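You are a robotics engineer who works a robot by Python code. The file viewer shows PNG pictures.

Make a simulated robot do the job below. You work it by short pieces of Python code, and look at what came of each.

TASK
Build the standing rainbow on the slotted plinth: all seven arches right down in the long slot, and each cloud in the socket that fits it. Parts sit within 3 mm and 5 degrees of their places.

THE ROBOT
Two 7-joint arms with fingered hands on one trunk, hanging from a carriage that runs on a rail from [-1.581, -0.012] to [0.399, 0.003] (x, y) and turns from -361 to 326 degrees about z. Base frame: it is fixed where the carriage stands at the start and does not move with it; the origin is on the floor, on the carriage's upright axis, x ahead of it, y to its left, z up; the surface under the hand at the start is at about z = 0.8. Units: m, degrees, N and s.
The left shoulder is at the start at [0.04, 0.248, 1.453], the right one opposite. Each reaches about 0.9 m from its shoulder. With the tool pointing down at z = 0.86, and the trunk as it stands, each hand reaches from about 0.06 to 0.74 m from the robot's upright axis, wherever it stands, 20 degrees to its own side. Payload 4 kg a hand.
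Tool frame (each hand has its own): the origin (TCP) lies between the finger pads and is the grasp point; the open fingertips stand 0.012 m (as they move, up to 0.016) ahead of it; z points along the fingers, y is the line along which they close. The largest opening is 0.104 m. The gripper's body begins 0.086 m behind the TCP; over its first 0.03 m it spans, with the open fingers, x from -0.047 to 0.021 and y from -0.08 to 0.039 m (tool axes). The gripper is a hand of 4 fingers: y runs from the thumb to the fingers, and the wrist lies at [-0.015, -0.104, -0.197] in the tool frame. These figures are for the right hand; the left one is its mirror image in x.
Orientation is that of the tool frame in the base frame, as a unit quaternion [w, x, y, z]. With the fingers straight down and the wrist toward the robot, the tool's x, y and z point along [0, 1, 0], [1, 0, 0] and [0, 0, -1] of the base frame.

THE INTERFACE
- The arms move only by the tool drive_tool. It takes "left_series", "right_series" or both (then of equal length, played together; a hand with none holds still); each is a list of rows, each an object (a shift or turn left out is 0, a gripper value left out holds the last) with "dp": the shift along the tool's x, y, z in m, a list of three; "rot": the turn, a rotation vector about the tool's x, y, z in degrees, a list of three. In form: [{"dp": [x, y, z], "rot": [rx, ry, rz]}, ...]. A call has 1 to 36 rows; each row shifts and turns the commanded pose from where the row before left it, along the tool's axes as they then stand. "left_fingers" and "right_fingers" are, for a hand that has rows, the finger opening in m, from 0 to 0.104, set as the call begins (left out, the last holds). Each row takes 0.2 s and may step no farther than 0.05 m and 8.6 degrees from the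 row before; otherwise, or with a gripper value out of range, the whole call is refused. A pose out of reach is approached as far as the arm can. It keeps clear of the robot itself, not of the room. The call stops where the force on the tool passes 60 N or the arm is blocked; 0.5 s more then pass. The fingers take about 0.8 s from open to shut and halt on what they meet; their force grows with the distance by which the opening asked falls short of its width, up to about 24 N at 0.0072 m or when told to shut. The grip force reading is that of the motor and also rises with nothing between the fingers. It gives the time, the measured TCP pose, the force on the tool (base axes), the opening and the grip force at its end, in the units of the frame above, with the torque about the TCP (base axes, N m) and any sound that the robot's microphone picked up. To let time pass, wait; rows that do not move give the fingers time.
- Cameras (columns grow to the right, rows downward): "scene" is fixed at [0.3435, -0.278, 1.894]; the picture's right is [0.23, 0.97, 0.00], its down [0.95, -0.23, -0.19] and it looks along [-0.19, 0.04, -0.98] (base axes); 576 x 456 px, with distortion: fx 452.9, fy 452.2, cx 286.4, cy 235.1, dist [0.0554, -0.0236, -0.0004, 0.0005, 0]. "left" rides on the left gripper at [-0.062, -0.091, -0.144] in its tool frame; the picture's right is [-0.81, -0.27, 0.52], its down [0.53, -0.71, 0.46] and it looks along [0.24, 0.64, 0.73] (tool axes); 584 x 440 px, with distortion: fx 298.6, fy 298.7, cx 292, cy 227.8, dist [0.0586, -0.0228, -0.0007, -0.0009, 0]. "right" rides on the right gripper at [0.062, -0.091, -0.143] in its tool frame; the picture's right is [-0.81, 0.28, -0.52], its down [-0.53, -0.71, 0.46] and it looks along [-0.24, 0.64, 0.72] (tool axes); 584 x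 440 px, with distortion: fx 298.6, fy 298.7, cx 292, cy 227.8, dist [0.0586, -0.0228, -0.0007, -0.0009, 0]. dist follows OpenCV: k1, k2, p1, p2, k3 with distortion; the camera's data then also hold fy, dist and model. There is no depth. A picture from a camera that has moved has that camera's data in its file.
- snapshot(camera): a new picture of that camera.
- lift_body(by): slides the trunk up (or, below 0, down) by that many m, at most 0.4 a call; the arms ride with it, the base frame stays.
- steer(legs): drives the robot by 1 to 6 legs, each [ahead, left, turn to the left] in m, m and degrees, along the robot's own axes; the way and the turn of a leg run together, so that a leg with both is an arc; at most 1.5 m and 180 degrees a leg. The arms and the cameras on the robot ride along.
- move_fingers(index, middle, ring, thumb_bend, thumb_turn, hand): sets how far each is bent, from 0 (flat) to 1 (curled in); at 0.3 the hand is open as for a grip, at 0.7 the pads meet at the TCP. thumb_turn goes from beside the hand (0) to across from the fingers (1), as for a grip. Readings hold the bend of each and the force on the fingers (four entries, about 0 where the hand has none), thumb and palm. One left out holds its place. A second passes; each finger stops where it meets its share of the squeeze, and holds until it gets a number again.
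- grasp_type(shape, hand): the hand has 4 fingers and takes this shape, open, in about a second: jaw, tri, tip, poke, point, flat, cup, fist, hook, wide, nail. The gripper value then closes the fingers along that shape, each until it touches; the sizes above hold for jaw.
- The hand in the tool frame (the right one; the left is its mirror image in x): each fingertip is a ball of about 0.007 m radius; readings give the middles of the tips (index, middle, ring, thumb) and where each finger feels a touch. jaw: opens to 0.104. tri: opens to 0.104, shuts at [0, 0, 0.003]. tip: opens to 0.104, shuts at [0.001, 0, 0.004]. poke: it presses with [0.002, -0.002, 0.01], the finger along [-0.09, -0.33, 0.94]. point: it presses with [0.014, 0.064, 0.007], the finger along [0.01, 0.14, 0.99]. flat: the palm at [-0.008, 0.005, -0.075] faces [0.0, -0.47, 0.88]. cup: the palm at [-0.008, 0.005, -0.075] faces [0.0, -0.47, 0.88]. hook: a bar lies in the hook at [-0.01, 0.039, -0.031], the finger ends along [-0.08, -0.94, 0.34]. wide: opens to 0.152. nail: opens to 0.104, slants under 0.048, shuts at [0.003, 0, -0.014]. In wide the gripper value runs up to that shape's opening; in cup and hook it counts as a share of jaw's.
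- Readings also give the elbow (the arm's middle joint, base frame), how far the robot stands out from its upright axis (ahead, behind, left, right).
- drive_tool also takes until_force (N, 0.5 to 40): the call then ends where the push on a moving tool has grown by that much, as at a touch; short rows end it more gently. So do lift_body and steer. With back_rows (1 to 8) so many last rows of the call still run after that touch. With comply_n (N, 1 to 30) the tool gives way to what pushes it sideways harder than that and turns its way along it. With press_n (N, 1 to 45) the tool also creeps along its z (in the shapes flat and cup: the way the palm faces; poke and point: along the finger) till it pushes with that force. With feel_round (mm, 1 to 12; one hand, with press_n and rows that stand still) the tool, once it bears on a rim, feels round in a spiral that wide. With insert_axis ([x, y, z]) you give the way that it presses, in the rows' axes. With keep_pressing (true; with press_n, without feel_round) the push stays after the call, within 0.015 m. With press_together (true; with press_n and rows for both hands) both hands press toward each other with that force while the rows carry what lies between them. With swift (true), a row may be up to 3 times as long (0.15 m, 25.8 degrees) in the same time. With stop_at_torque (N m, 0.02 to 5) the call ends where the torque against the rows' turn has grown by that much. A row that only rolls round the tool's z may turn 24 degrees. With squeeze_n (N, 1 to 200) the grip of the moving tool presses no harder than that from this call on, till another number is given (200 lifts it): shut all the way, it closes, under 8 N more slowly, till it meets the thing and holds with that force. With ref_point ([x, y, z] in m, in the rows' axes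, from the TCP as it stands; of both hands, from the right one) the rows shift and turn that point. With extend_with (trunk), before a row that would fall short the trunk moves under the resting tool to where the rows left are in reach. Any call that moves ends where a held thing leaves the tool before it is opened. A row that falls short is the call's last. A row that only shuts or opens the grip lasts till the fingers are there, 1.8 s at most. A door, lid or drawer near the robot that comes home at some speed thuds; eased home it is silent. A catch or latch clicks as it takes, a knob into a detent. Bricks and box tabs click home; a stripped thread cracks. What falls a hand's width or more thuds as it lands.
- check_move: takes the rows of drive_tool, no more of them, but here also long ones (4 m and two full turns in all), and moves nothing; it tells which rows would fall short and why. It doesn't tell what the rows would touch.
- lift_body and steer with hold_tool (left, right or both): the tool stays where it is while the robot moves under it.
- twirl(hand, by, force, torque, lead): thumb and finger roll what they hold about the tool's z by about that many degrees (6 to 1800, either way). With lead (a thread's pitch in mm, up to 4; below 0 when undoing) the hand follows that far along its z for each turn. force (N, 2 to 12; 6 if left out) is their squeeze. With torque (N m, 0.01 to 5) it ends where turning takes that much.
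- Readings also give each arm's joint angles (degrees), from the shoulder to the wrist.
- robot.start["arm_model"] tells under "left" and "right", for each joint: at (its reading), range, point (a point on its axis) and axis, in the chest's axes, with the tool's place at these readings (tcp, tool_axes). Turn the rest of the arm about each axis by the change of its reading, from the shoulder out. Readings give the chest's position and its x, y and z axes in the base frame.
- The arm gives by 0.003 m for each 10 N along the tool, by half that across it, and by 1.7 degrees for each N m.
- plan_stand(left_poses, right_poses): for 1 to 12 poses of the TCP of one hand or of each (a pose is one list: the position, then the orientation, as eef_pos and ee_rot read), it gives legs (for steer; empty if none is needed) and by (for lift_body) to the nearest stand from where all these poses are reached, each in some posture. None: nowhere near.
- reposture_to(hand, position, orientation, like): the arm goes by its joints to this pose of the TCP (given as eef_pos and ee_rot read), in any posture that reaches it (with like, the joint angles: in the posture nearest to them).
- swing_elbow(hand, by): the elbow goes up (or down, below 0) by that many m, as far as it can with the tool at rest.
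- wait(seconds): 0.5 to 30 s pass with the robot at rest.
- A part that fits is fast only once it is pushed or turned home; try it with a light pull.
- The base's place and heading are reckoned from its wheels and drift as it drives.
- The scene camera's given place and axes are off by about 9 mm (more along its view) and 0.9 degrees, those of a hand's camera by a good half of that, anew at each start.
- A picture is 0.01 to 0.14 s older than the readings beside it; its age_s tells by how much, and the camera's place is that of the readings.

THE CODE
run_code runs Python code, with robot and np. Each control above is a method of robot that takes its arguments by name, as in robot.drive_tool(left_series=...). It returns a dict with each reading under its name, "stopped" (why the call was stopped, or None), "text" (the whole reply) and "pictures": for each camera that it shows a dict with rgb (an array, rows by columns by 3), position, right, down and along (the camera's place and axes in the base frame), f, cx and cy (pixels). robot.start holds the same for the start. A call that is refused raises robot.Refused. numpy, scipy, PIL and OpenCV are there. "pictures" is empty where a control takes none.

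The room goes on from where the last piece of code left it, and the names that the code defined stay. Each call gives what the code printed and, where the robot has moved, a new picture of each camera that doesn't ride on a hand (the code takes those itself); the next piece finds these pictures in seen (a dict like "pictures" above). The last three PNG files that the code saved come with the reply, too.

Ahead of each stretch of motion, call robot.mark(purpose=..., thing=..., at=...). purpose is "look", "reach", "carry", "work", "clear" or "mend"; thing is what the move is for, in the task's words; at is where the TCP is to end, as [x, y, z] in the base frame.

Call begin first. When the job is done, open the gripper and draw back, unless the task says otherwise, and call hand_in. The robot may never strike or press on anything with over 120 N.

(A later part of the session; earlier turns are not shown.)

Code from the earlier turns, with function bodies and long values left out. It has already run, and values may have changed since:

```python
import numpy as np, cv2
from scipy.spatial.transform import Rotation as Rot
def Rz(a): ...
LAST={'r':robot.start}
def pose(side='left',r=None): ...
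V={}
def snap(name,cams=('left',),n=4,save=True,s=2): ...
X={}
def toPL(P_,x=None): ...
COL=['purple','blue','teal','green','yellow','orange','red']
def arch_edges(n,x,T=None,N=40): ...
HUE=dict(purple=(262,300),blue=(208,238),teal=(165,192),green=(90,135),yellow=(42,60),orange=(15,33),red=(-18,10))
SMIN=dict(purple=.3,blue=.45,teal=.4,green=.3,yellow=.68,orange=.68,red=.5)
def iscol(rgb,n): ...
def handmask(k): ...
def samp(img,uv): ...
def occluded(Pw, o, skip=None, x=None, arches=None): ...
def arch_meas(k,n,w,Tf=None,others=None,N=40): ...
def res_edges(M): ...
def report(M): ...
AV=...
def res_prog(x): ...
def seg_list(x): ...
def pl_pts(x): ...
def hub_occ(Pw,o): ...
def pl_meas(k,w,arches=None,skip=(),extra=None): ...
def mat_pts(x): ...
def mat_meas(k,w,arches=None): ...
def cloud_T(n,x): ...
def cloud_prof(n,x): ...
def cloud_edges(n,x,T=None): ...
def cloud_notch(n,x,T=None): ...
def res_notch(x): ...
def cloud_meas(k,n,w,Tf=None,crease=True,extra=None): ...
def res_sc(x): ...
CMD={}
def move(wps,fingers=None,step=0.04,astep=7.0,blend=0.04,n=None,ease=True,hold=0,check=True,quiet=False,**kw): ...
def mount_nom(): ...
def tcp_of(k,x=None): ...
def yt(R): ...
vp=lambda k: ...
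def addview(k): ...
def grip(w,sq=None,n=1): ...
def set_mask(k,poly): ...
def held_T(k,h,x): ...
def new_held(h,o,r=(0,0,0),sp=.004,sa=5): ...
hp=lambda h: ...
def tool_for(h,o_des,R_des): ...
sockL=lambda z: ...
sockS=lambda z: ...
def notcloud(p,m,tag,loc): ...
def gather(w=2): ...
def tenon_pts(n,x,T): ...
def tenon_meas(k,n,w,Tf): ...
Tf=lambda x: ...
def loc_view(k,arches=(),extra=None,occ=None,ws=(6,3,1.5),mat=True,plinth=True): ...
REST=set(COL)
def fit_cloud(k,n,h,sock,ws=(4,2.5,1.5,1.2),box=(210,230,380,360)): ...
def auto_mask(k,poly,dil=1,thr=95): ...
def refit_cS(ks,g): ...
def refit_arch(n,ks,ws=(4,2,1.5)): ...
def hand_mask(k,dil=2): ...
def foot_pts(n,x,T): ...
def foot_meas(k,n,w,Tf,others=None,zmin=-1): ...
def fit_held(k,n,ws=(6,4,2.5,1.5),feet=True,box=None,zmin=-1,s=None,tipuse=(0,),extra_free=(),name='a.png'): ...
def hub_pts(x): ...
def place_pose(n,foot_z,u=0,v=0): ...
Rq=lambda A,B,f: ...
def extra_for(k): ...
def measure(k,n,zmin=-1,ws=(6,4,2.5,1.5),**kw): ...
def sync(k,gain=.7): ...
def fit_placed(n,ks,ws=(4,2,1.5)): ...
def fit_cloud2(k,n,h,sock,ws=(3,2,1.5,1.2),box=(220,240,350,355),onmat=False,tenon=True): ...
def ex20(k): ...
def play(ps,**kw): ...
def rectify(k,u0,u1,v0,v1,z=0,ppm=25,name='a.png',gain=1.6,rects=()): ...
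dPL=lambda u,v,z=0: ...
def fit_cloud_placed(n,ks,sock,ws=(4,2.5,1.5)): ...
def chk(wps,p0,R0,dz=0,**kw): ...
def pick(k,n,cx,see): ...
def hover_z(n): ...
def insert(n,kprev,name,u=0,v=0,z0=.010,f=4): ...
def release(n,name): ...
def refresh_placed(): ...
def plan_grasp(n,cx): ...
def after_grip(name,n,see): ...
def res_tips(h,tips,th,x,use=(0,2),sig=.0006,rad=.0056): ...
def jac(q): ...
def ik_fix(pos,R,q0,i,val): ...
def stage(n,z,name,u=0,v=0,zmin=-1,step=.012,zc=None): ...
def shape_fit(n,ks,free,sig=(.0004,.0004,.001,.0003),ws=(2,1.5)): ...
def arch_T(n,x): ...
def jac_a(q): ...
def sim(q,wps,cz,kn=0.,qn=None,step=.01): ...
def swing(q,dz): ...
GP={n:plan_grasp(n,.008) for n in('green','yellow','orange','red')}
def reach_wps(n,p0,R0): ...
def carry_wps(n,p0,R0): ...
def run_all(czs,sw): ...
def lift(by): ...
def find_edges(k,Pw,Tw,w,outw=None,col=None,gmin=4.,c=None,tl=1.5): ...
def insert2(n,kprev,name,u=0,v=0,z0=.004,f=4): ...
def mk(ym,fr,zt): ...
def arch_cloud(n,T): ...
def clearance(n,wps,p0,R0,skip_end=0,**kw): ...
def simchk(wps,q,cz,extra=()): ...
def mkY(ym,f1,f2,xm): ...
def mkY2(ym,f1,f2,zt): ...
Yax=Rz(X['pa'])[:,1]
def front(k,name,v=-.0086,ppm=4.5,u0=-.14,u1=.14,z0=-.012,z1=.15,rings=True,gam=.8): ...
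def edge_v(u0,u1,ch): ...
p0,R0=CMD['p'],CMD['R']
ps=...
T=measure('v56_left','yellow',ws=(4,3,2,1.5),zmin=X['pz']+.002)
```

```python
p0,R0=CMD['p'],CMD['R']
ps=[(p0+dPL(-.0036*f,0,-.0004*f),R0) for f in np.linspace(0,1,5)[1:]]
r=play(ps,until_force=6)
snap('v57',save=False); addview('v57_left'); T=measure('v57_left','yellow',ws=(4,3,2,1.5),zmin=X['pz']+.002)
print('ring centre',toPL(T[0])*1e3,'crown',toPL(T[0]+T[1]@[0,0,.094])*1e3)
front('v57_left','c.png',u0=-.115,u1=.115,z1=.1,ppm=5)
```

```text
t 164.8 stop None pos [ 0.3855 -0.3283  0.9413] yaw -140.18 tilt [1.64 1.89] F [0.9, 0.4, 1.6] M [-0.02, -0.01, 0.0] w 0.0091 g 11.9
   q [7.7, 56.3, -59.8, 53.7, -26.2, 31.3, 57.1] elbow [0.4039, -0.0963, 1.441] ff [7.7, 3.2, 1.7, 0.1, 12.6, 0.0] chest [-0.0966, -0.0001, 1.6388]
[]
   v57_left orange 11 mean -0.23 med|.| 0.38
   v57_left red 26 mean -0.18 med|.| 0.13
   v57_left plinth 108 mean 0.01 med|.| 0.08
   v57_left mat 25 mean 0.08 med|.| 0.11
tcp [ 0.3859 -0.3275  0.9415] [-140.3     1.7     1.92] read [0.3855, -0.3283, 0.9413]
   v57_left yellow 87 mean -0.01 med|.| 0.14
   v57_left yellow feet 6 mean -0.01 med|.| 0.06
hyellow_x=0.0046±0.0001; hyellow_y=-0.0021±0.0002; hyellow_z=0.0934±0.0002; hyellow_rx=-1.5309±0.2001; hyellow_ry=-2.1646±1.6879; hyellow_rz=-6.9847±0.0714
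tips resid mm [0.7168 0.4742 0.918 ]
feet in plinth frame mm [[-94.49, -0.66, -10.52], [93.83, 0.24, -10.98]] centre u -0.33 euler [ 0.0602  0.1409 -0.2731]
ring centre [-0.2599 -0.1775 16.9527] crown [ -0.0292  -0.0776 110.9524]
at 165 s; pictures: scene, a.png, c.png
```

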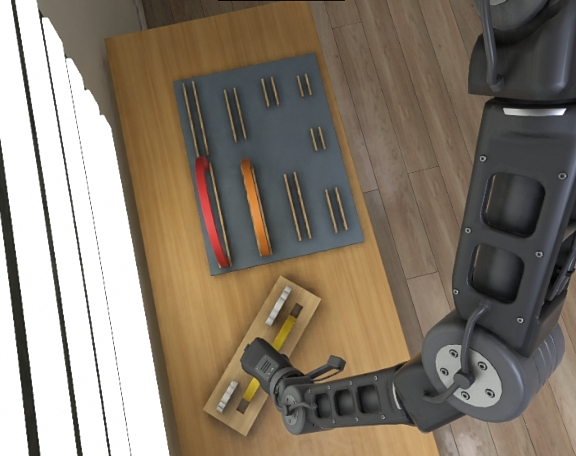

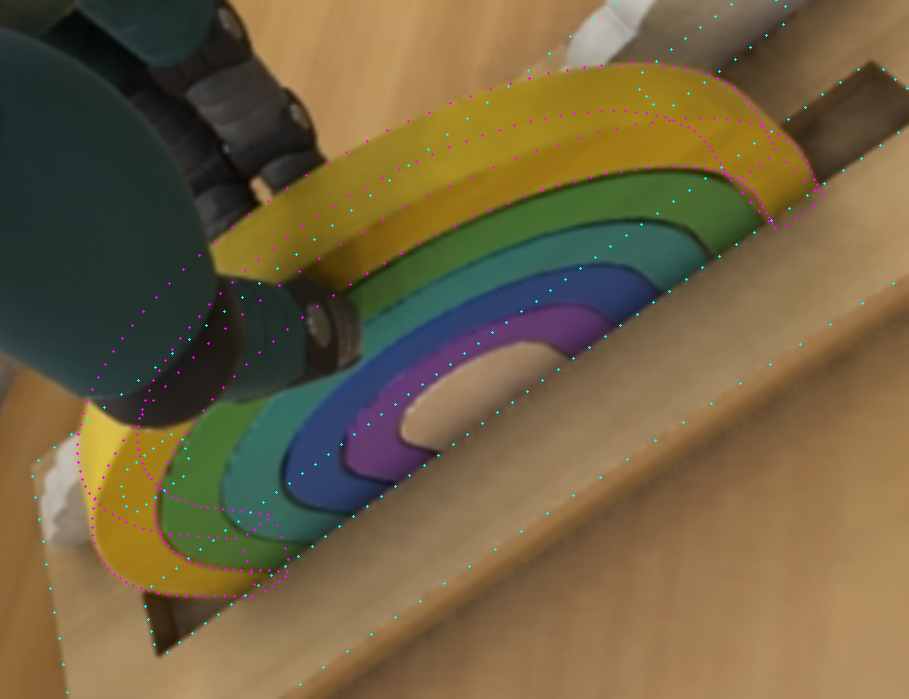

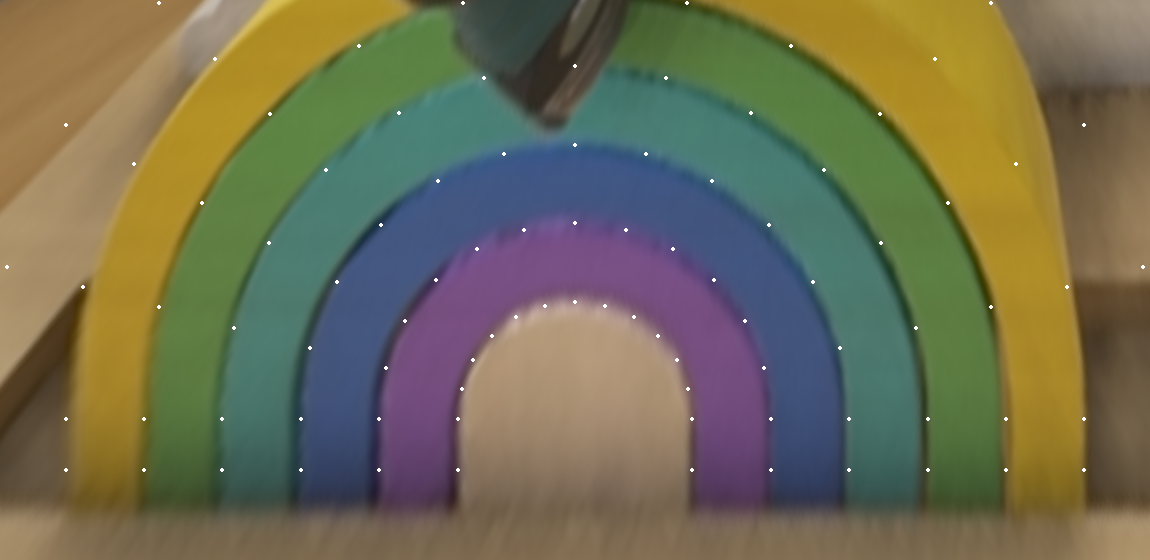

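```python
release('yellow','v58')
for n,u in dict(purple=-.0005,blue=.0003,teal=.001,green=.0005).items(): X['q'+n+'_u']=u
refresh_placed()
GP['orange']=plan_grasp('orange',.008); g,Rg=GP['orange']
p0,R0=CMD['p'],CMD['R']; q_=LAST['r']['left_joint angles']; cz_=LAST['r']['chest position'][2]
def mkO(dy,f1,top=1.015):
    return [(p0+[0,0,.04],R0),(np.r_[p0[:2]+.3*(g-p0)[:2]+[0,dy*.6],top],Rq(R0,Rg,f1)),(np.r_[g[:2]+.2*(p0-g)[:2]+[0,dy*.6],top],Rg),(g+[0,0,.058],Rg),(g+[0,0,.036],Rg)]
for dy in(0,.04):
    for f1 in(.2,.5,.8):
        w=mkO(dy,f1); print(dy,f1,chk(w+[(g,Rg)],p0,R0,step=.04)); simchk(w,q_,cz_,[(g,Rg)])
```

```text
t 166.7 stop None pos [ 0.3854 -0.3272  0.9401] yaw -140.28 tilt [1.64 1.89] F [0.4, -0.5, 0.3] M [-0.01, -0.03, -0.02] w 0.0497 g 0.1
   q [7.7, 56.2, -59.8, 53.6, -26.3, 31.4, 57.0] elbow [0.4039, -0.0963, 1.441] ff [0.0, 0.1, 0.1, 0.0, 0.0, 0.1] chest [-0.0967, 0.0, 1.6387]
   tips [[-0.0062, 0.0314, 0.0047], [0.0111, 0.0322, 0.0039], [0.0278, 0.0329, -0.0003], [0.0002, -0.0343, 0.0024]] []
   v58_left orange 11 mean -0.25 med|.| 0.27
   v58_left red 25 mean -0.15 med|.| 0.18
   v58_left plinth 108 mean 0.00 med|.| 0.09
   v58_left mat 27 mean 0.11 med|.| 0.15
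tcp [ 0.3851 -0.3269  0.9409] [-140.36    1.7     1.87] read [0.3854, -0.3272, 0.9401]
   v58_left yellow 86 mean 0.01 med|.| 0.13
qyellow_u=-0.0006±0.0001; qyellow_v=-0.0001±0.0002; qyellow_z=0.0168±0.0002; qyellow_rx=-0.2491±0.1815; qyellow_ry=-0.0047±1.9999; qyellow_rz=-0.2542±0.0896
sync mm [-1.2442  0.7941  0.3989]
orange tips off band middle mm [-2.4 -1.7 -2.2  2.5] [ 0.0392 -0.2896  0.9447] [-96.47   0.     0.  ]
0 0.2 every row is in reach
   0 [ -0.  35. -68.  90. -31. -46.  88.] maxJ2 71 J1 -1..7 maxJ4 107 J5 -31..-21 J7 58..88
   0.003 [ -6.  33. -60.  90. -32. -43.  82.] maxJ2 71 J1 -6..7 maxJ4 107 J5 -32..-20 J7 58..82
   0.01 [-15.  27. -46.  90. -33. -38.  70.] maxJ2 71 J1 -16..8 maxJ4 107 J5 -33..-15 J7 58..71
0 0.5 every row is in reach
   0 [-10.  31. -54.  90. -32. -41.  78.] maxJ2 70 J1 -12..7 maxJ4 107 J5 -32..-16 J7 58..78
   0.003 [-13.  28. -48.  90. -33. -39.  72.] maxJ2 70 J1 -16..7 maxJ4 107 J5 -33..-14 J7 58..72
   0.01 [-20.  22. -38.  90. -32. -35.  61.] maxJ2 70 J1 -22..7 maxJ4 107 J5 -32..-9 J7 58..64
0 0.8 every row is in reach
   0 [-14.  28. -47.  90. -33. -39.  71.] maxJ2 68 J1 -19..7 maxJ4 107 J5 -33..-13 J7 58..71
   0.003 [-18.  25. -41.  90. -33. -36.  65.] maxJ2 69 J1 -22..7 maxJ4 107 J5 -33..-10 J7 58..67
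   0.01 [-23.  18. -32.  90. -31. -32.  54.] maxJ2 69 J1 -26..7 maxJ4 107 J5 -31..-5 J7 52..63
0.04 0.2 every row is in reach
   0 [-10.  31. -53.  90. -32. -41.  77.] maxJ2 72 J1 -17..7 maxJ4 109 J5 -32..-19 J7 58..77
   0.003 [-14.  28. -47.  90. -33. -39.  71.] maxJ2 72 J1 -20..7 maxJ4 109 J5 -33..-17 J7 58..71
   0.01 [-21.  21. -36.  90. -32. -34.  60.] maxJ2 72 J1 -27..7 maxJ4 109 J5 -32..-12 J7 58..62
0.04 0.5 every row is in reach
   0 [-16.  26. -44.  90. -33. -37.  68.] maxJ2 70 J1 -24..7 maxJ4 109 J5 -33..-14 J7 58..68
   0.003 [-19.  23. -39.  90. -32. -35.  63.] maxJ2 70 J1 -27..7 maxJ4 109 J5 -32..-12 J7 58..63
   0.01 [-23.  17. -31.  90. -31. -32.  53.] maxJ2 70 J1 -31..7 maxJ4 109 J5 -31..-8 J7 51..62
0.04 0.8 every row is in reach
   0 [-19.  24. -40.  90. -33. -36.  64.] maxJ2 69 J1 -29..7 maxJ4 109 J5 -33..-11 J7 58..65
   0.003 [-21.  20. -35.  90. -32. -34.  58.] maxJ2 69 J1 -31..7 maxJ4 109 J5 -32..-9 J7 55..63
   0.01 [-25.  14. -27.  90. -30. -30.  47.] maxJ2 69 J1 -33..7 maxJ4 109 J5 -30..-4 J7 45..62
at 167 s; pictures: scene
```

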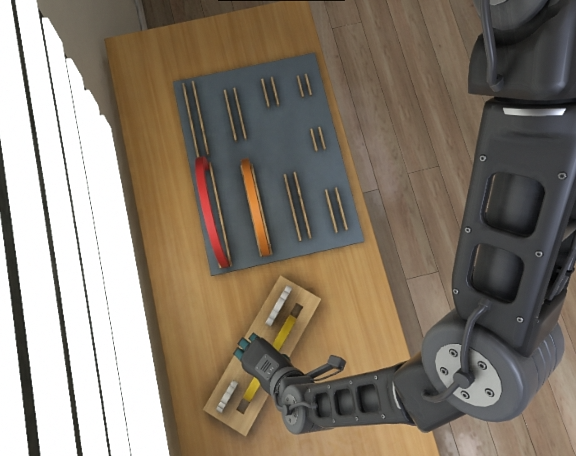

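```python
robot.mark(purpose='reach',thing='orange arch',at=g.tolist())
r=move(mkO(0,.3),fingers=.05,step=.04,blend=.03,hold=1)
if r: snap('v59'); addview('v59_left'); snap('v59',('scene',),save=False)
```

```text
t 169.9 stop None pos [ 0.0365 -0.2888  0.9824] yaw -96.65 tilt [-0.36 -0.21] F [0.5, 0.5, -0.2] M [0.0, -0.01, 0.02] w 0.0497 g 0.1
   q [-5.3, 37.5, -61.6, 98.5, -28.6, -48.2, 80.6] elbow [0.3283, -0.0404, 1.3656] ff [0.0, 0.1, 0.1, 0.0, 0.1, 0.0] chest [-0.0967, 0.0, 1.6387]
   rows 14 err mm [-2.7  0.8  1.7] ["left joints allow a turn about the tool's z of: [330.0, -120.0]"]
at 170 s; pictures: scene, v59_left.png
```

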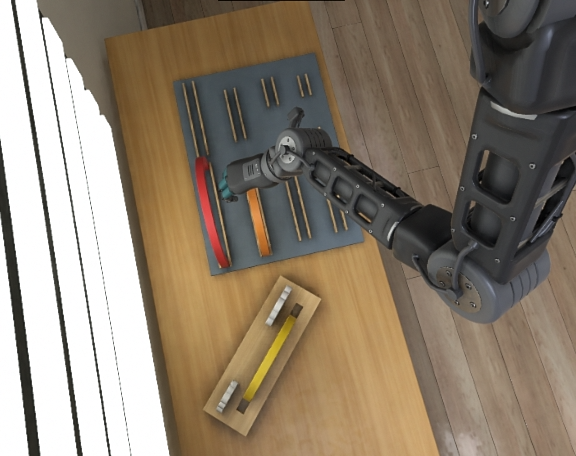

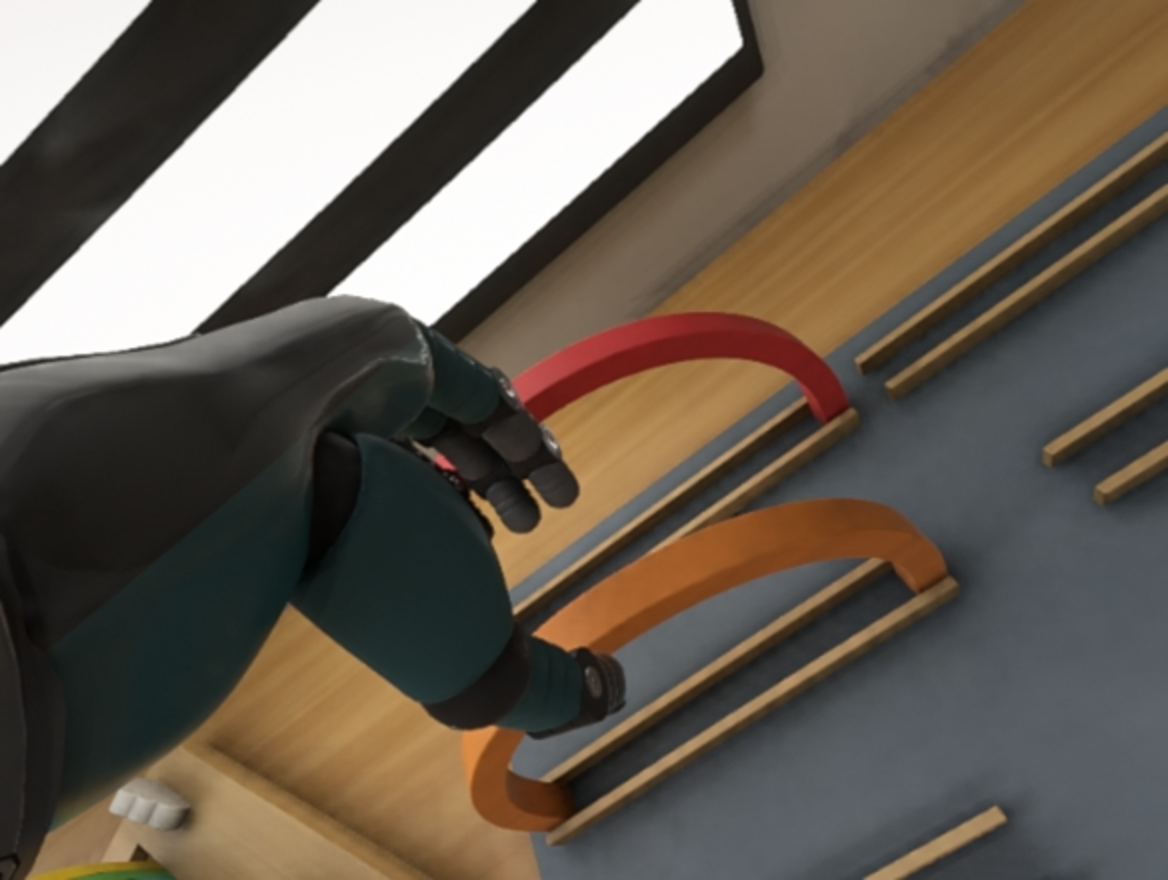

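```python
def plan_grasp(n,cx):
    Rc=(X[n+'_Ro']+X[n+'_Ri'])/2
    tips=np.array([[-.0063,.0047],[-.0003,.0033],[.0111,.0035],[.0275,.0005]])
    zs=np.linspace(Rc-.01,Rc+.01,201); rad=lambda z:np.hypot(tips[:,0]-cx,tips[:,1]-z)-Rc
    cz_=zs[np.argmin([np.abs(rad(z)-.0005).max() for z in zs])]
    h='h'+n; new_held(h,(cx,-.0026-cx*.1,cz_),(0,0,-6),sp=.003,sa=3)
    o,R=arch_T(n,X); g,Rg=tool_for(h,o,Rz(X[n+'_a'])); print(n,'tips off band middle mm',(rad(cz_)*1e3).round(1),g,yt(Rg)); return g,Rg
def pick(k,n,cx,see,sq=12):
    loc_view(k,see,plinth=False)
    refit_arch(n,[k]+[kk for kk in AV if n in AV[kk] and kk!='v2_scene']+['v6_scene'])
    M=arch_meas(k,n,2); e=np.median(np.abs(res_edges([M])(X)*M['sig'])); print('fit in this view',len(M['m']),e)
    if len(M['m'])<20 or e>.6: print('LOOK AGAIN'); return None
    sync(k,.6)
    g,Rg=plan_grasp(n,cx)
    r=move([(g+[0,0,.02],Rg),(g,Rg)],step=.015,blend=.012)
    p=pose()[0]
    if r['stopped'] or np.abs(p-g).max()>.004: print('OFF'); return None
    r=grip(0.0,sq,n=5); REST.discard(n); return r
HUE['orange']=(15,34); SMIN['orange']=.66
r=pick('v59_left','orange',.007,('orange','red'),sq=200)
if r:
    after_grip('v60','orange',('red',)); print(r.get('left_touch'),r['left_bend'])
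    sync('v60_left',.5)
```

```text
v59_left orange 45 mean -0.11 med|.| 0.17
   v59_left red 35 mean -0.18 med|.| 0.19
   v59_left mat 20 mean -0.04 med|.| 0.04
tcp [ 0.0362 -0.2882  0.9819] [-96.58  -0.27  -0.1 ] read [0.0365, -0.2888, 0.9824]
   v59_left orange 47 mean -0.13 med|.| 0.18
   v1_right orange 20 mean -0.07 med|.| 0.11
   v6_scene orange 48 mean -0.03 med|.| 0.28
orange shift [ 0.0001 -0.0004  0.0401 -0.1754]
fit in this view 45 0.18132946639969974
sync mm [-2.3276  1.2136  0.8227]
orange tips off band middle mm [-2.2 -1.4 -1.7  3.1] [ 0.0402 -0.2914  0.9451] [-96.43   0.     0.  ]
t 171.3 stop None pos [ 0.0394 -0.2925  0.945 ] yaw -96.54 tilt [ 0.22 -0.13] F [-0.8, 0.0, 0.4] M [0.01, -0.01, 0.01] w 0.0497 g 0.1
   q [-4.4, 33.8, -61.1, 89.8, -30.6, -43.3, 82.4] elbow [0.3083, -0.0449, 1.3556] ff [0.0, 0.1, 0.0, 0.0, 0.0, 0.1] chest [-0.0968, 0.0, 1.6387]
   rows 5 err mm [-0.8 -1.1 -0.1] ["left joints allow a turn about the tool's z of: [330.0, -120.0]"]
t 173.7 stop None pos [ 0.0397 -0.2921  0.9448] yaw -96.77 tilt [ 0.34 -0.13] F [0.5, -0.5, 0.2] M [0.0, -0.02, -0.06] w 0.0096 g 23.5
   q [-4.4, 33.9, -61.2, 89.8, -30.6, -43.3, 82.3] elbow [0.3083, -0.0449, 1.3556] ff [12.8, 6.7, 4.0, 0.1, 23.7, 0.0] chest [-0.0967, 0.0, 1.6387]
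   tips [[-0.0065, 0.0121, 0.0045], [0.012, 0.0102, 0.0039], [0.0291, 0.0091, 0.0005], [-0.0007, -0.0154, 0.0034]] []
   v60_left red 38 mean -0.16 med|.| 0.21
   v60_left mat 18 mean -0.05 med|.| 0.06
tcp [ 0.0397 -0.2925  0.9456] [-96.63   0.34  -0.07] read [0.0397, -0.2921, 0.9448]
   v60_left orange 92 mean -0.10 med|.| 0.10
horange_x=0.0069±0.0001; horange_y=-0.0034±0.0002; horange_z=0.1117±0.0002; horange_rx=0.6770±0.2292; horange_ry=-0.1287±2.9926; horange_rz=-6.6222±0.0683
tips resid mm [0.5929 0.7123 1.1316]
feet in plinth frame mm [[-363.0, 281.8, -24.94], [-202.51, 131.86, -25.4]] centre u -282.75 euler [ 1.0296  0.1193 43.0532]
[ 0.0469 -0.2892  0.834 ] [ 1.0296  0.1193 -0.0097]
[[-0.0079, 0.0086, 0.0045], [0.0113, 0.0057, 0.0033], [0.027, 0.0047, 0.0019], [0.0002, -0.011, 0.0033]] [0.67, 0.68, 0.69, 0.64, 1.0]
sync mm [-0.2569 -0.8494  0.5887]
at 174 s; pictures: scene, a.png
```

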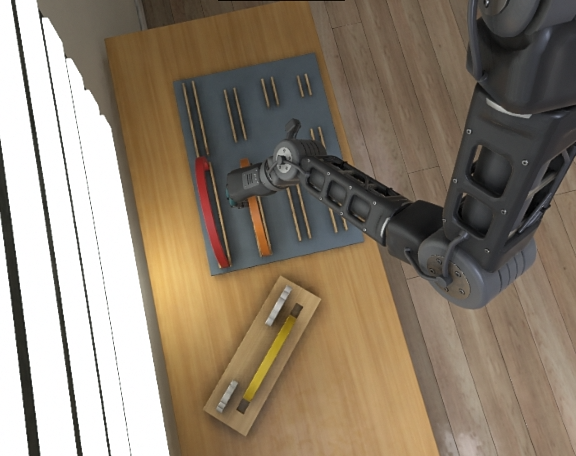

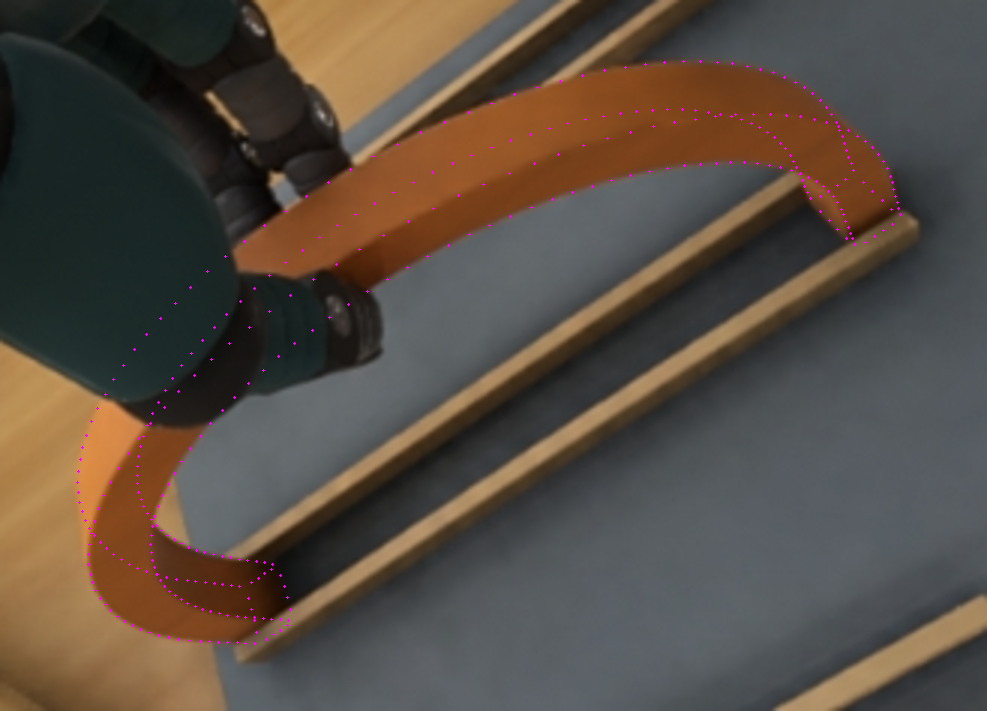

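```python
p0,R0=CMD['p'],CMD['R']; q_=LAST['r']['left_joint angles']
def mkC(n,dy,f1,f2,clear=.016):
    zf=hover_z(n); pt,Rt=place_pose(n,zf-.025); hi=place_pose(n,zf+clear)[0][2]
    return [(p0+[0,0,.07],R0),(np.r_[p0[:2]+.28*(pt-p0)[:2]+[0,dy],hi],Rq(R0,Rt,f1)),(np.r_[pt[:2]+.25*(p0-pt)[:2]+[0,dy*.6],hi+.002],Rq(R0,Rt,f2)),(np.r_[pt[:2],hi-.004],Rt),(pt,Rt)]
for dy in(0,.03):
    for f1,f2 in((0,.6),(.1,.85),(.3,1)):
        w=mkC('orange',dy,f1,f2); print(dy,f1,f2,clearance('orange',w,p0,R0,blend=.03),chk(w+[place_pose('orange',-.012)],p0,R0,step=.036,blend=.03)); simchk(w,q_,cz_,[place_pose('orange',-.012)])
```

```text
0 0 0.6 ({'tealP': (49, 55), 'greenP': (33, 56), 'yellowP': (18, 57), 'cB': (47, 84)}, 85) every row is in reach
   0 [ -7.  50. -27.  56. -56.  41.  71.] maxJ2 86 J1 -41..-5 maxJ4 124 J5 -56..-12 J7 71..97
   0.003 [ -4.  53. -35.  56. -47.  38.  68.] maxJ2 86 J1 -35..-4 maxJ4 124 J5 -47..-11 J7 68..87
   0.01 [  2.  57. -50.  56. -32.  35.  61.] maxJ2 86 J1 -26..2 maxJ4 124 J5 -32..-8 J7 61..81
0 0.1 0.85 ({'tealP': (56, 59), 'greenP': (41, 86), 'yellowP': (25, 86), 'cB': (47, 86)}, 87) every row is in reach
   0 [ 21.  61. -85.  56.   1.  33.  45.] maxJ2 87 J1 -6..29 maxJ4 123 J5 -29..1 J7 45..81
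   0.003 [ 23.  61. -88.  56.   4.  33.  43.] maxJ2 87 J1 -9..36 maxJ4 123 J5 -29..4 J7 43..81
   0.01 [ 24.  61. -90.  56.   5.  33.  42.] maxJ2 87 J1 -17..46 maxJ4 123 J5 -29..13 J7 42..81
0 0.3 1 ({'tealP': (57, 84), 'greenP': (41, 84), 'yellowP': (25, 84), 'cB': (47, 84)}, 85) every row is in reach
   0 [  44.   58. -127.   56.   39.   37.   26.] maxJ2 85 J1 -5..82 maxJ4 122 J5 -29..39 J7 26..81
   0.003 [  43.   58. -125.   56.   37.   36.   27.] maxJ2 85 J1 -7..86 maxJ4 122 J5 -29..37 J7 26..81
   0.01 [  39.   60. -117.   56.   30.   35.   30.] maxJ2 85 J1 -12..90 maxJ4 122 J5 -29..33 J7 22..81
0.03 0 0.6 ({'tealP': (48, 56), 'greenP': (32, 56), 'yellowP': (16, 55), 'cB': (47, 84)}, 85) every row is in reach
   0 [   7.   59.  -59.   56. -203.  -34.  237.] maxJ2 88 J1 -25..7 maxJ4 126 J5 -203..-18 J7 77..244
   0.003 [  13.   61.  -71.   56. -192.  -33.  231.] maxJ2 89 J1 -37..13 maxJ4 126 J5 -195..-18 J7 76..243
   0.01 [ -5.  53. -33.  56. -49.  39.  68.] maxJ2 86 J1 -51..-5 maxJ4 126 J5 -49..-16 J7 68..103
0.03 0.1 0.85 ({'tealP': (49, 60), 'greenP': (34, 60), 'yellowP': (20, 65), 'cB': (47, 87)}, 88) every row is in reach
   0 [ -9.  48. -21.  56. -62.  43.  72.] maxJ2 86 J1 -48..-5 maxJ4 126 J5 -62..-18 J7 72..105
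   0.003 [ -6.  52. -30.  56. -53.  40.  70.] maxJ2 86 J1 -45..-5 maxJ4 126 J5 -53..-17 J7 70..95
   0.01 [ -0.  56. -44.  56. -38.  36.  64.] maxJ2 86 J1 -35..-0 maxJ4 126 J5 -38..-14 J7 64..81
0.03 0.3 1 ({'tealP': (55, 63), 'greenP': (40, 65), 'yellowP': (25, 85), 'cB': (47, 85)}, 86) every row is in reach
   0 [  3.  58. -51.  56. -31.  35.  61.] maxJ2 87 J1 -9..3 maxJ4 125 J5 -31..-16 J7 61..81
   0.003 [  7.  59. -59.  56. -23.  34.  57.] maxJ2 87 J1 -11..7 maxJ4 125 J5 -29..-15 J7 57..81
   0.01 [ 12.  60. -69.  56. -14.  33.  52.] maxJ2 88 J1 -18..14 maxJ4 125 J5 -29..-4 J7 52..81
at 174 s; pictures: scene
```

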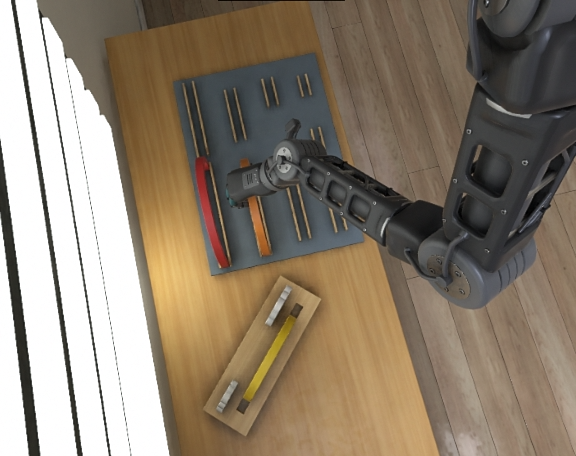

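```python
import inspect
p0,R0=CMD['p'].copy(),CMD['R'].copy()
w=mkC('orange',0,.07,.8)
for a,b in w: print(a.round(4),yt(b))
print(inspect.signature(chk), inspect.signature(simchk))
print(clearance('orange',w,p0,R0,blend=.03))
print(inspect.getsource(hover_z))
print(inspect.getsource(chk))
```

```text
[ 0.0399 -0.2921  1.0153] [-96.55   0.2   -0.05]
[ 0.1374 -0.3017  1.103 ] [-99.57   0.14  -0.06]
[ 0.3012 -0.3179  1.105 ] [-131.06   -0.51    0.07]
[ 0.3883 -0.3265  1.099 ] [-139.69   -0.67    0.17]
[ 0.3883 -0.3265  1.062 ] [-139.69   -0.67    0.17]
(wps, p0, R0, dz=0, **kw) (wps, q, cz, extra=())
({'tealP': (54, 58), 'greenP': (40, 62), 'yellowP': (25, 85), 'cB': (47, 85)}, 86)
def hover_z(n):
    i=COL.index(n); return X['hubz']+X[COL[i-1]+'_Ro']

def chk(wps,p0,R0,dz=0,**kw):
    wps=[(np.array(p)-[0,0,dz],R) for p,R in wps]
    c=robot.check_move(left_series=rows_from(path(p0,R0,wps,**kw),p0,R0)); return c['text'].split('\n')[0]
at 174 s; pictures: none, as the robot has not moved
```

```python
robot.mark(purpose='carry',thing='orange arch',at=place_pose('orange',-.012)[0].tolist())
r=move(w,step=.036,blend=.03,hold=1)
snap('v61'); addview('v61_left'); measure('v61_left','orange')
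```

```text
t 177.4 stop None pos [ 0.3906 -0.3263  1.0637] yaw -139.29 tilt [-0.92 -0.08] F [0.0, -0.4, 0.0] M [0.03, 0.02, 0.01] w 0.009 g 24.2
   q [-6.8, 78.3, -46.8, 82.7, -24.9, 27.0, 67.8] elbow [0.4629, -0.0669, 1.5488] ff [12.9, 6.5, 4.0, 0.0, 23.7, 0.0] chest [-0.0963, -0.0012, 1.6381]
   rows 17 err mm [2.3 0.2 1.7] ["left joints allow a turn about the tool's z of: [240.0, -300.0]"]
   v61_left red 75 mean -0.07 med|.| 0.14
   v61_left plinth 136 mean 0.01 med|.| 0.07
   v61_left mat 34 mean 0.17 med|.| 0.15
tcp [ 0.39   -0.3261  1.0643] [-139.25   -0.6    -0.01] read [0.3906, -0.3263, 1.0637]
   v61_left orange 88 mean -0.01 med|.| 0.18
   v61_left orange feet 36 mean -0.01 med|.| 0.11
horange_x=0.0071±0.0001; horange_y=-0.0013±0.0001; horange_z=0.1117±0.0002; horange_rx=-0.6828±0.0850; horange_ry=-0.0073±0.1726; horange_rz=-8.2592±0.0491
tips resid mm [0.7395 1.1317 0.5442]
feet in plinth frame mm [[-109.28, 4.98, 93.69], [110.21, -2.94, 93.13]] centre u 0.46 euler [-1.2725  0.1475  2.0682]
at 177 s; pictures: scene, v61_left.png, a.png
```

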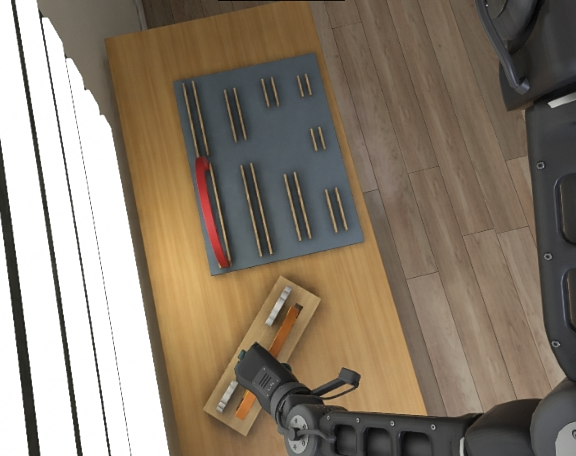

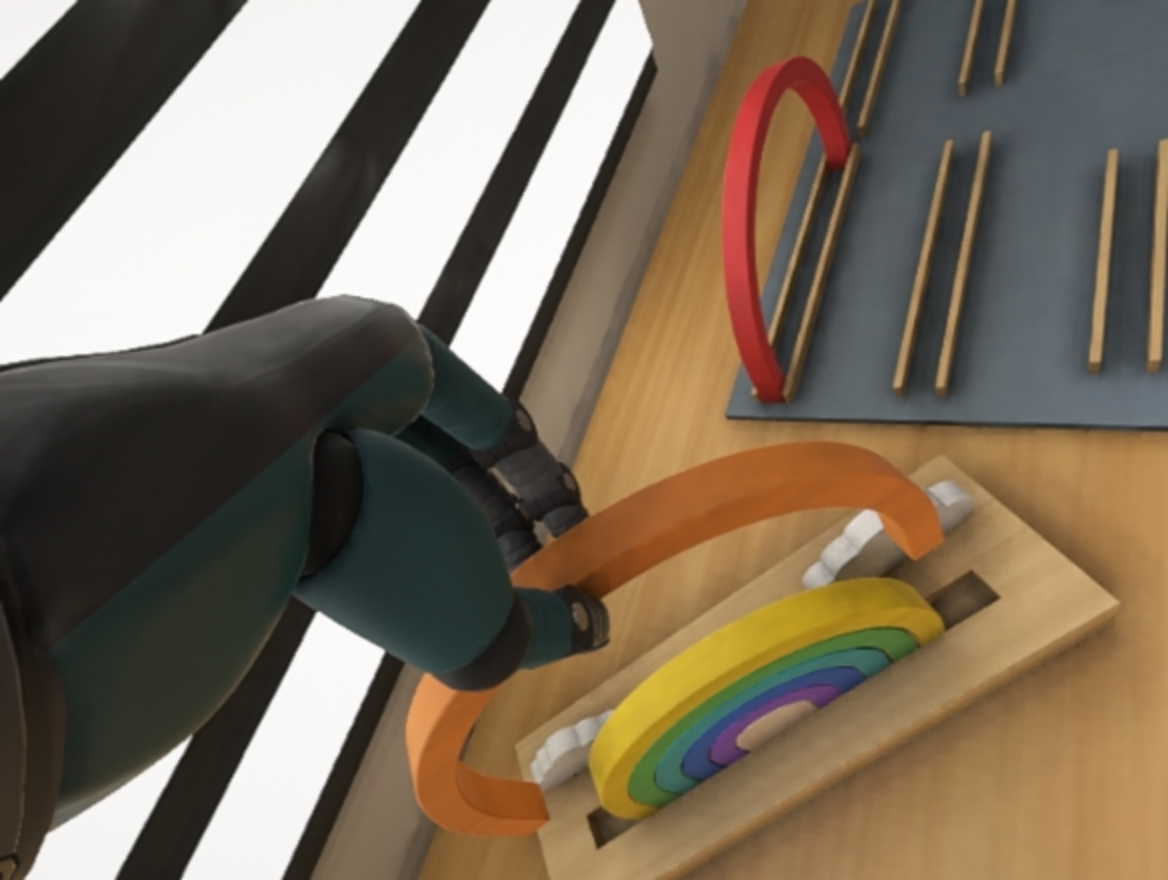

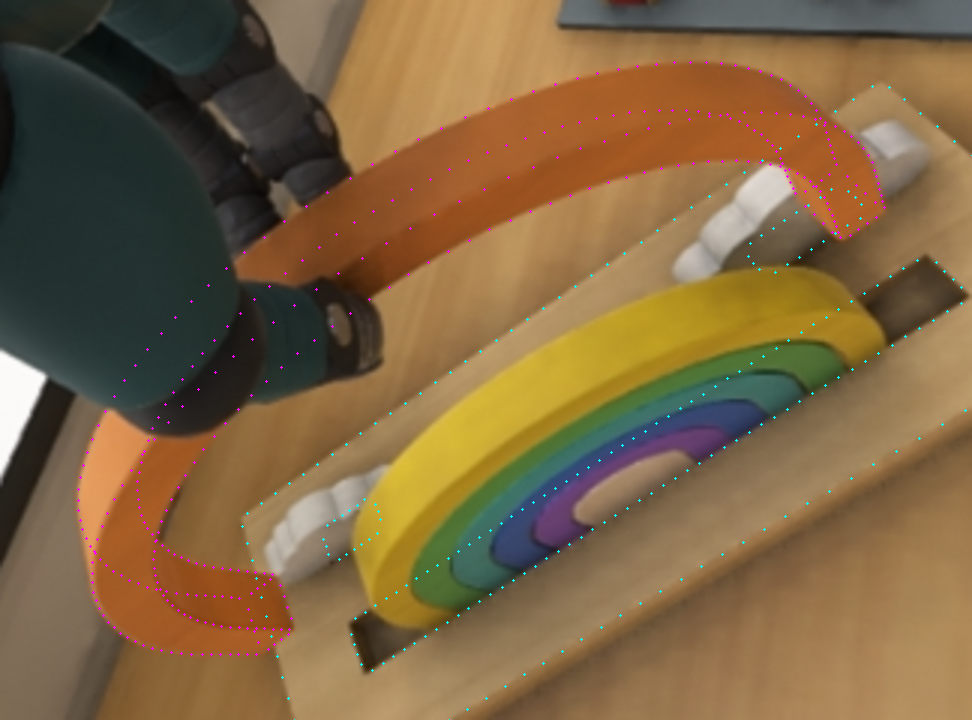

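```python
print({n:(round(X[n+'_Ri'],4),round(X[n+'_Ro'],4)) for n in COL})
sync('v61_left',.75)
stage('orange',.034,'v62',u=-.0003)
```

```text
{'purple': (np.float64(0.0243), np.float64(0.0384)), 'blue': (np.float64(0.04), np.float64(0.0541)), 'teal': (np.float64(0.0557), np.float64(0.0698)), 'green': (np.float64(0.0714), np.float64(0.0855)), 'yellow': (np.float64(0.087), np.float64(0.1012)), 'orange': (np.float64(0.1027), np.float64(0.1168)), 'red': (np.float64(0.1183), np.float64(0.1325))}
sync mm [1.0909 0.432  1.8525]
t 180.3 stop None pos [ 0.3888 -0.3265  1.0041] yaw -141.18 tilt [ 0.62 -0.04] F [0.4, 0.2, -1.0] M [0.01, 0.02, 0.02] w 0.0091 g 23.9
   q [-0.2, 67.1, -50.8, 69.6, -33.1, 31.0, 67.5] elbow [0.4381, -0.0712, 1.4887] ff [13.2, 7.5, 4.3, 0.0, 24.8, 0.1] chest [-0.0964, -0.0012, 1.6381]
   rows 7 err mm [ 0.8  0.2 -0.8] ["left joints allow a turn about the tool's z of: [240.0, -280.0]"]
   v62_left red 59 mean -0.05 med|.| 0.16
   v62_left plinth 101 mean 0.03 med|.| 0.10
   v62_left mat 31 mean 0.06 med|.| 0.12
tcp [ 0.389  -0.3252  1.0037] [-141.25    0.67    0.04] read [0.3888, -0.3265, 1.0041]
   v62_left orange 84 mean -0.08 med|.| 0.14
   v62_left orange feet 23 mean 0.01 med|.| 0.05
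horange_x=0.0078±0.0001; horange_y=-0.0013±0.0001; horange_z=0.1116±0.0002; horange_rx=-0.8515±0.0918; horange_ry=0.1915±0.3118; horange_rz=-8.0376±0.0493
tips resid mm [0.6418 0.4707 0.4216]
feet in plinth frame mm [[-109.28, -1.74, 32.53], [110.35, -1.15, 33.53]] centre u 0.54 euler [-0.2043 -0.2615 -0.1549]
at 180 s; pictures: scene, a.png
```

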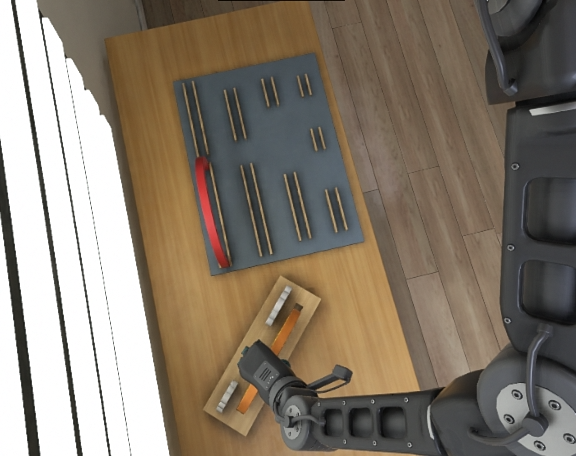

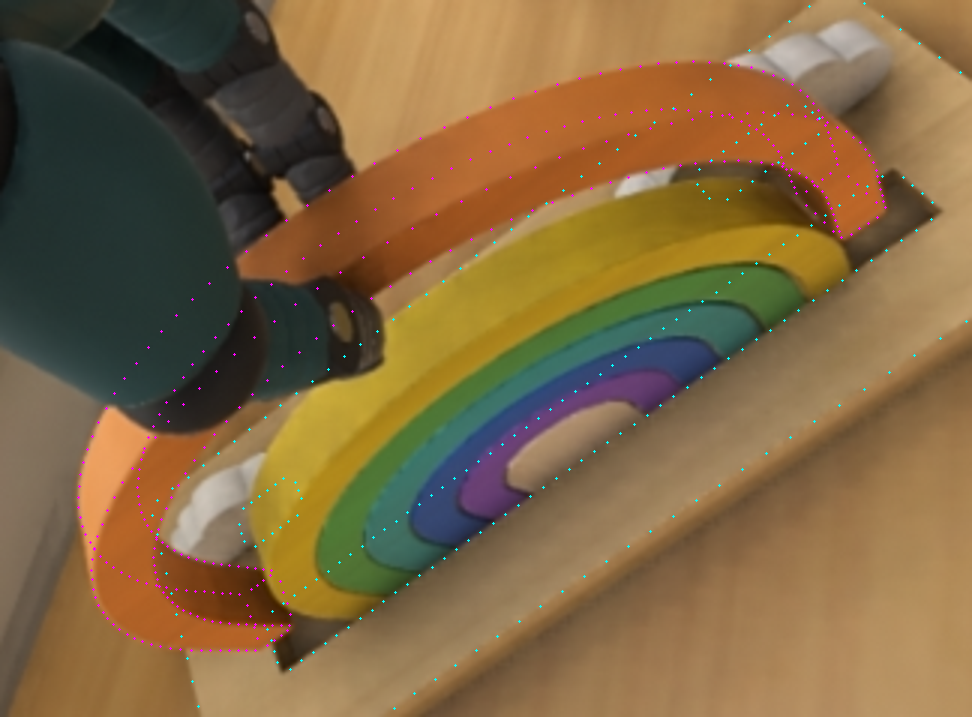

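```python
sync('v62_left',.8)
stage('orange',.005,'v63',u=-.0004,step=.007)
```

```text
sync mm [ 0.8571  1.3714 -0.943 ]
t 182.2 stop None pos [ 0.3883 -0.3281  0.9747] yaw -141.18 tilt [ 0.62 -0.04] F [-0.1, 0.7, -1.0] M [0.02, 0.03, 0.0] w 0.009 g 24.1
   q [2.1, 61.3, -51.3, 61.9, -34.4, 33.2, 65.2] elbow [0.4239, -0.0763, 1.4587] ff [12.6, 7.5, 4.2, 0.0, 24.6, 0.0] chest [-0.0963, -0.0012, 1.6381]
   rows 7 err mm [ 0.8 -1.6 -1. ] ["left joints allow a turn about the tool's z of: [240.0, -260.0]"]
   v63_left red 40 mean -0.10 med|.| 0.20
   v63_left plinth 97 mean 0.00 med|.| 0.10
   v63_left mat 29 mean 0.10 med|.| 0.13
tcp [ 0.3872 -0.3266  0.9752] [-141.25    0.63    0.08] read [0.3883, -0.3281, 0.9747]
   v63_left orange 79 mean 0.02 med|.| 0.11
   v63_left orange feet 14 mean -0.05 med|.| 0.11
horange_x=0.0078±0.0001; horange_y=-0.0010±0.0001; horange_z=0.1114±0.0002; horange_rx=-1.0909±0.1154; horange_ry=0.0965±0.3975; horange_rz=-7.8183±0.0540
tips resid mm [0.8161 0.6087 0.5385]
feet in plinth frame mm [[-109.77, 0.6, 4.3], [109.85, 2.02, 5.01]] centre u 0.04 euler [-0.4812 -0.1856 -0.3702]
at 182 s; pictures: scene, a.png
```

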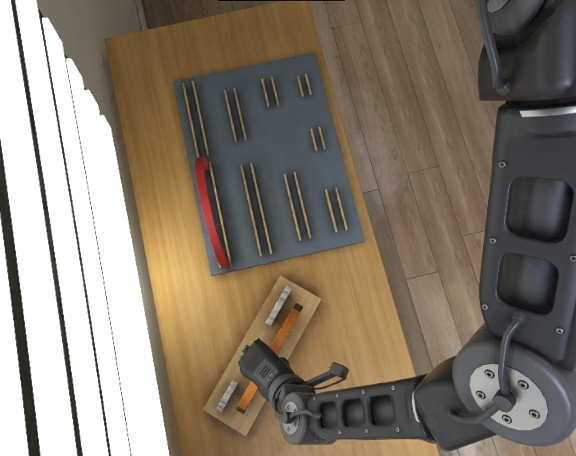

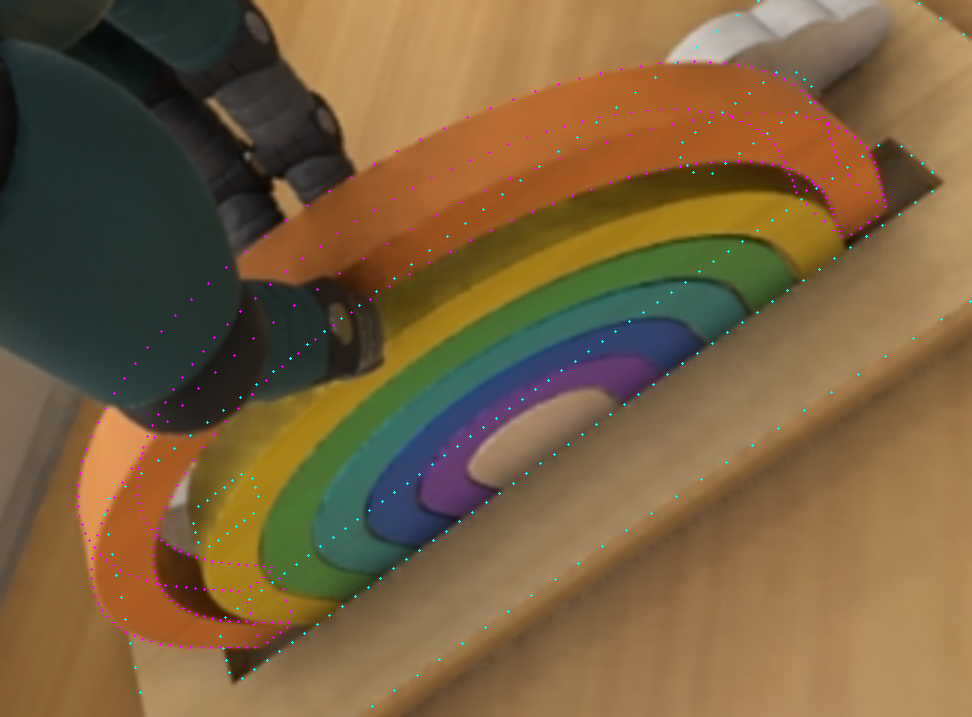

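```python
sync('v63_left',.9)
pt,Rt=place_pose('orange',.0035,-.0003,0)
ps=[(pt,Rt)]+[(pt-[0,0,z],Rt) for z in (.001,.0025,.004,.0055)]
r=play(ps,until_force=3)
snap('v64',save=False); addview('v64_left'); measure('v64_left','orange',ws=(3,2,1.5),zmin=X['pz']+.001)
```

```text
sync mm [-0.4769  0.294  -0.3024]
t 183.6 stop None pos [ 0.3866 -0.3259  0.9681] yaw -141.18 tilt [ 1.03 -0.24] F [-0.8, 1.3, 1.8] M [-0.05, -0.06, 0.0] w 0.009 g 24.1
   q [2.8, 60.2, -51.8, 60.3, -35.0, 33.6, 65.3] elbow [0.4166, -0.0798, 1.4575] ff [11.8, 7.7, 5.3, 0.0, 25.5, 0.0] chest [-0.0964, -0.0012, 1.6381]
[]
   v64_left red 38 mean -0.13 med|.| 0.18
   v64_left plinth 95 mean 0.01 med|.| 0.10
   v64_left mat 29 mean 0.13 med|.| 0.13
tcp [ 0.387  -0.3259  0.9689] [-141.26    1.02   -0.23] read [0.3866, -0.3259, 0.9681]
   v64_left orange 75 mean 0.04 med|.| 0.12
   v64_left orange feet 9 mean -0.11 med|.| 0.07
horange_x=0.0106±0.0001; horange_y=-0.0002±0.0001; horange_z=0.1112±0.0002; horange_rx=-1.6888±0.1535; horange_ry=1.5342±1.0475; horange_rz=-7.5428±0.0591
tips resid mm [0.4913 0.7615 0.8964]
feet in plinth frame mm [[-107.56, 0.13, -3.96], [111.99, 2.63, 1.14]] centre u 2.22 euler [-0.746  -1.3285 -0.6535]
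at 184 s; pictures: scene, a.png
```

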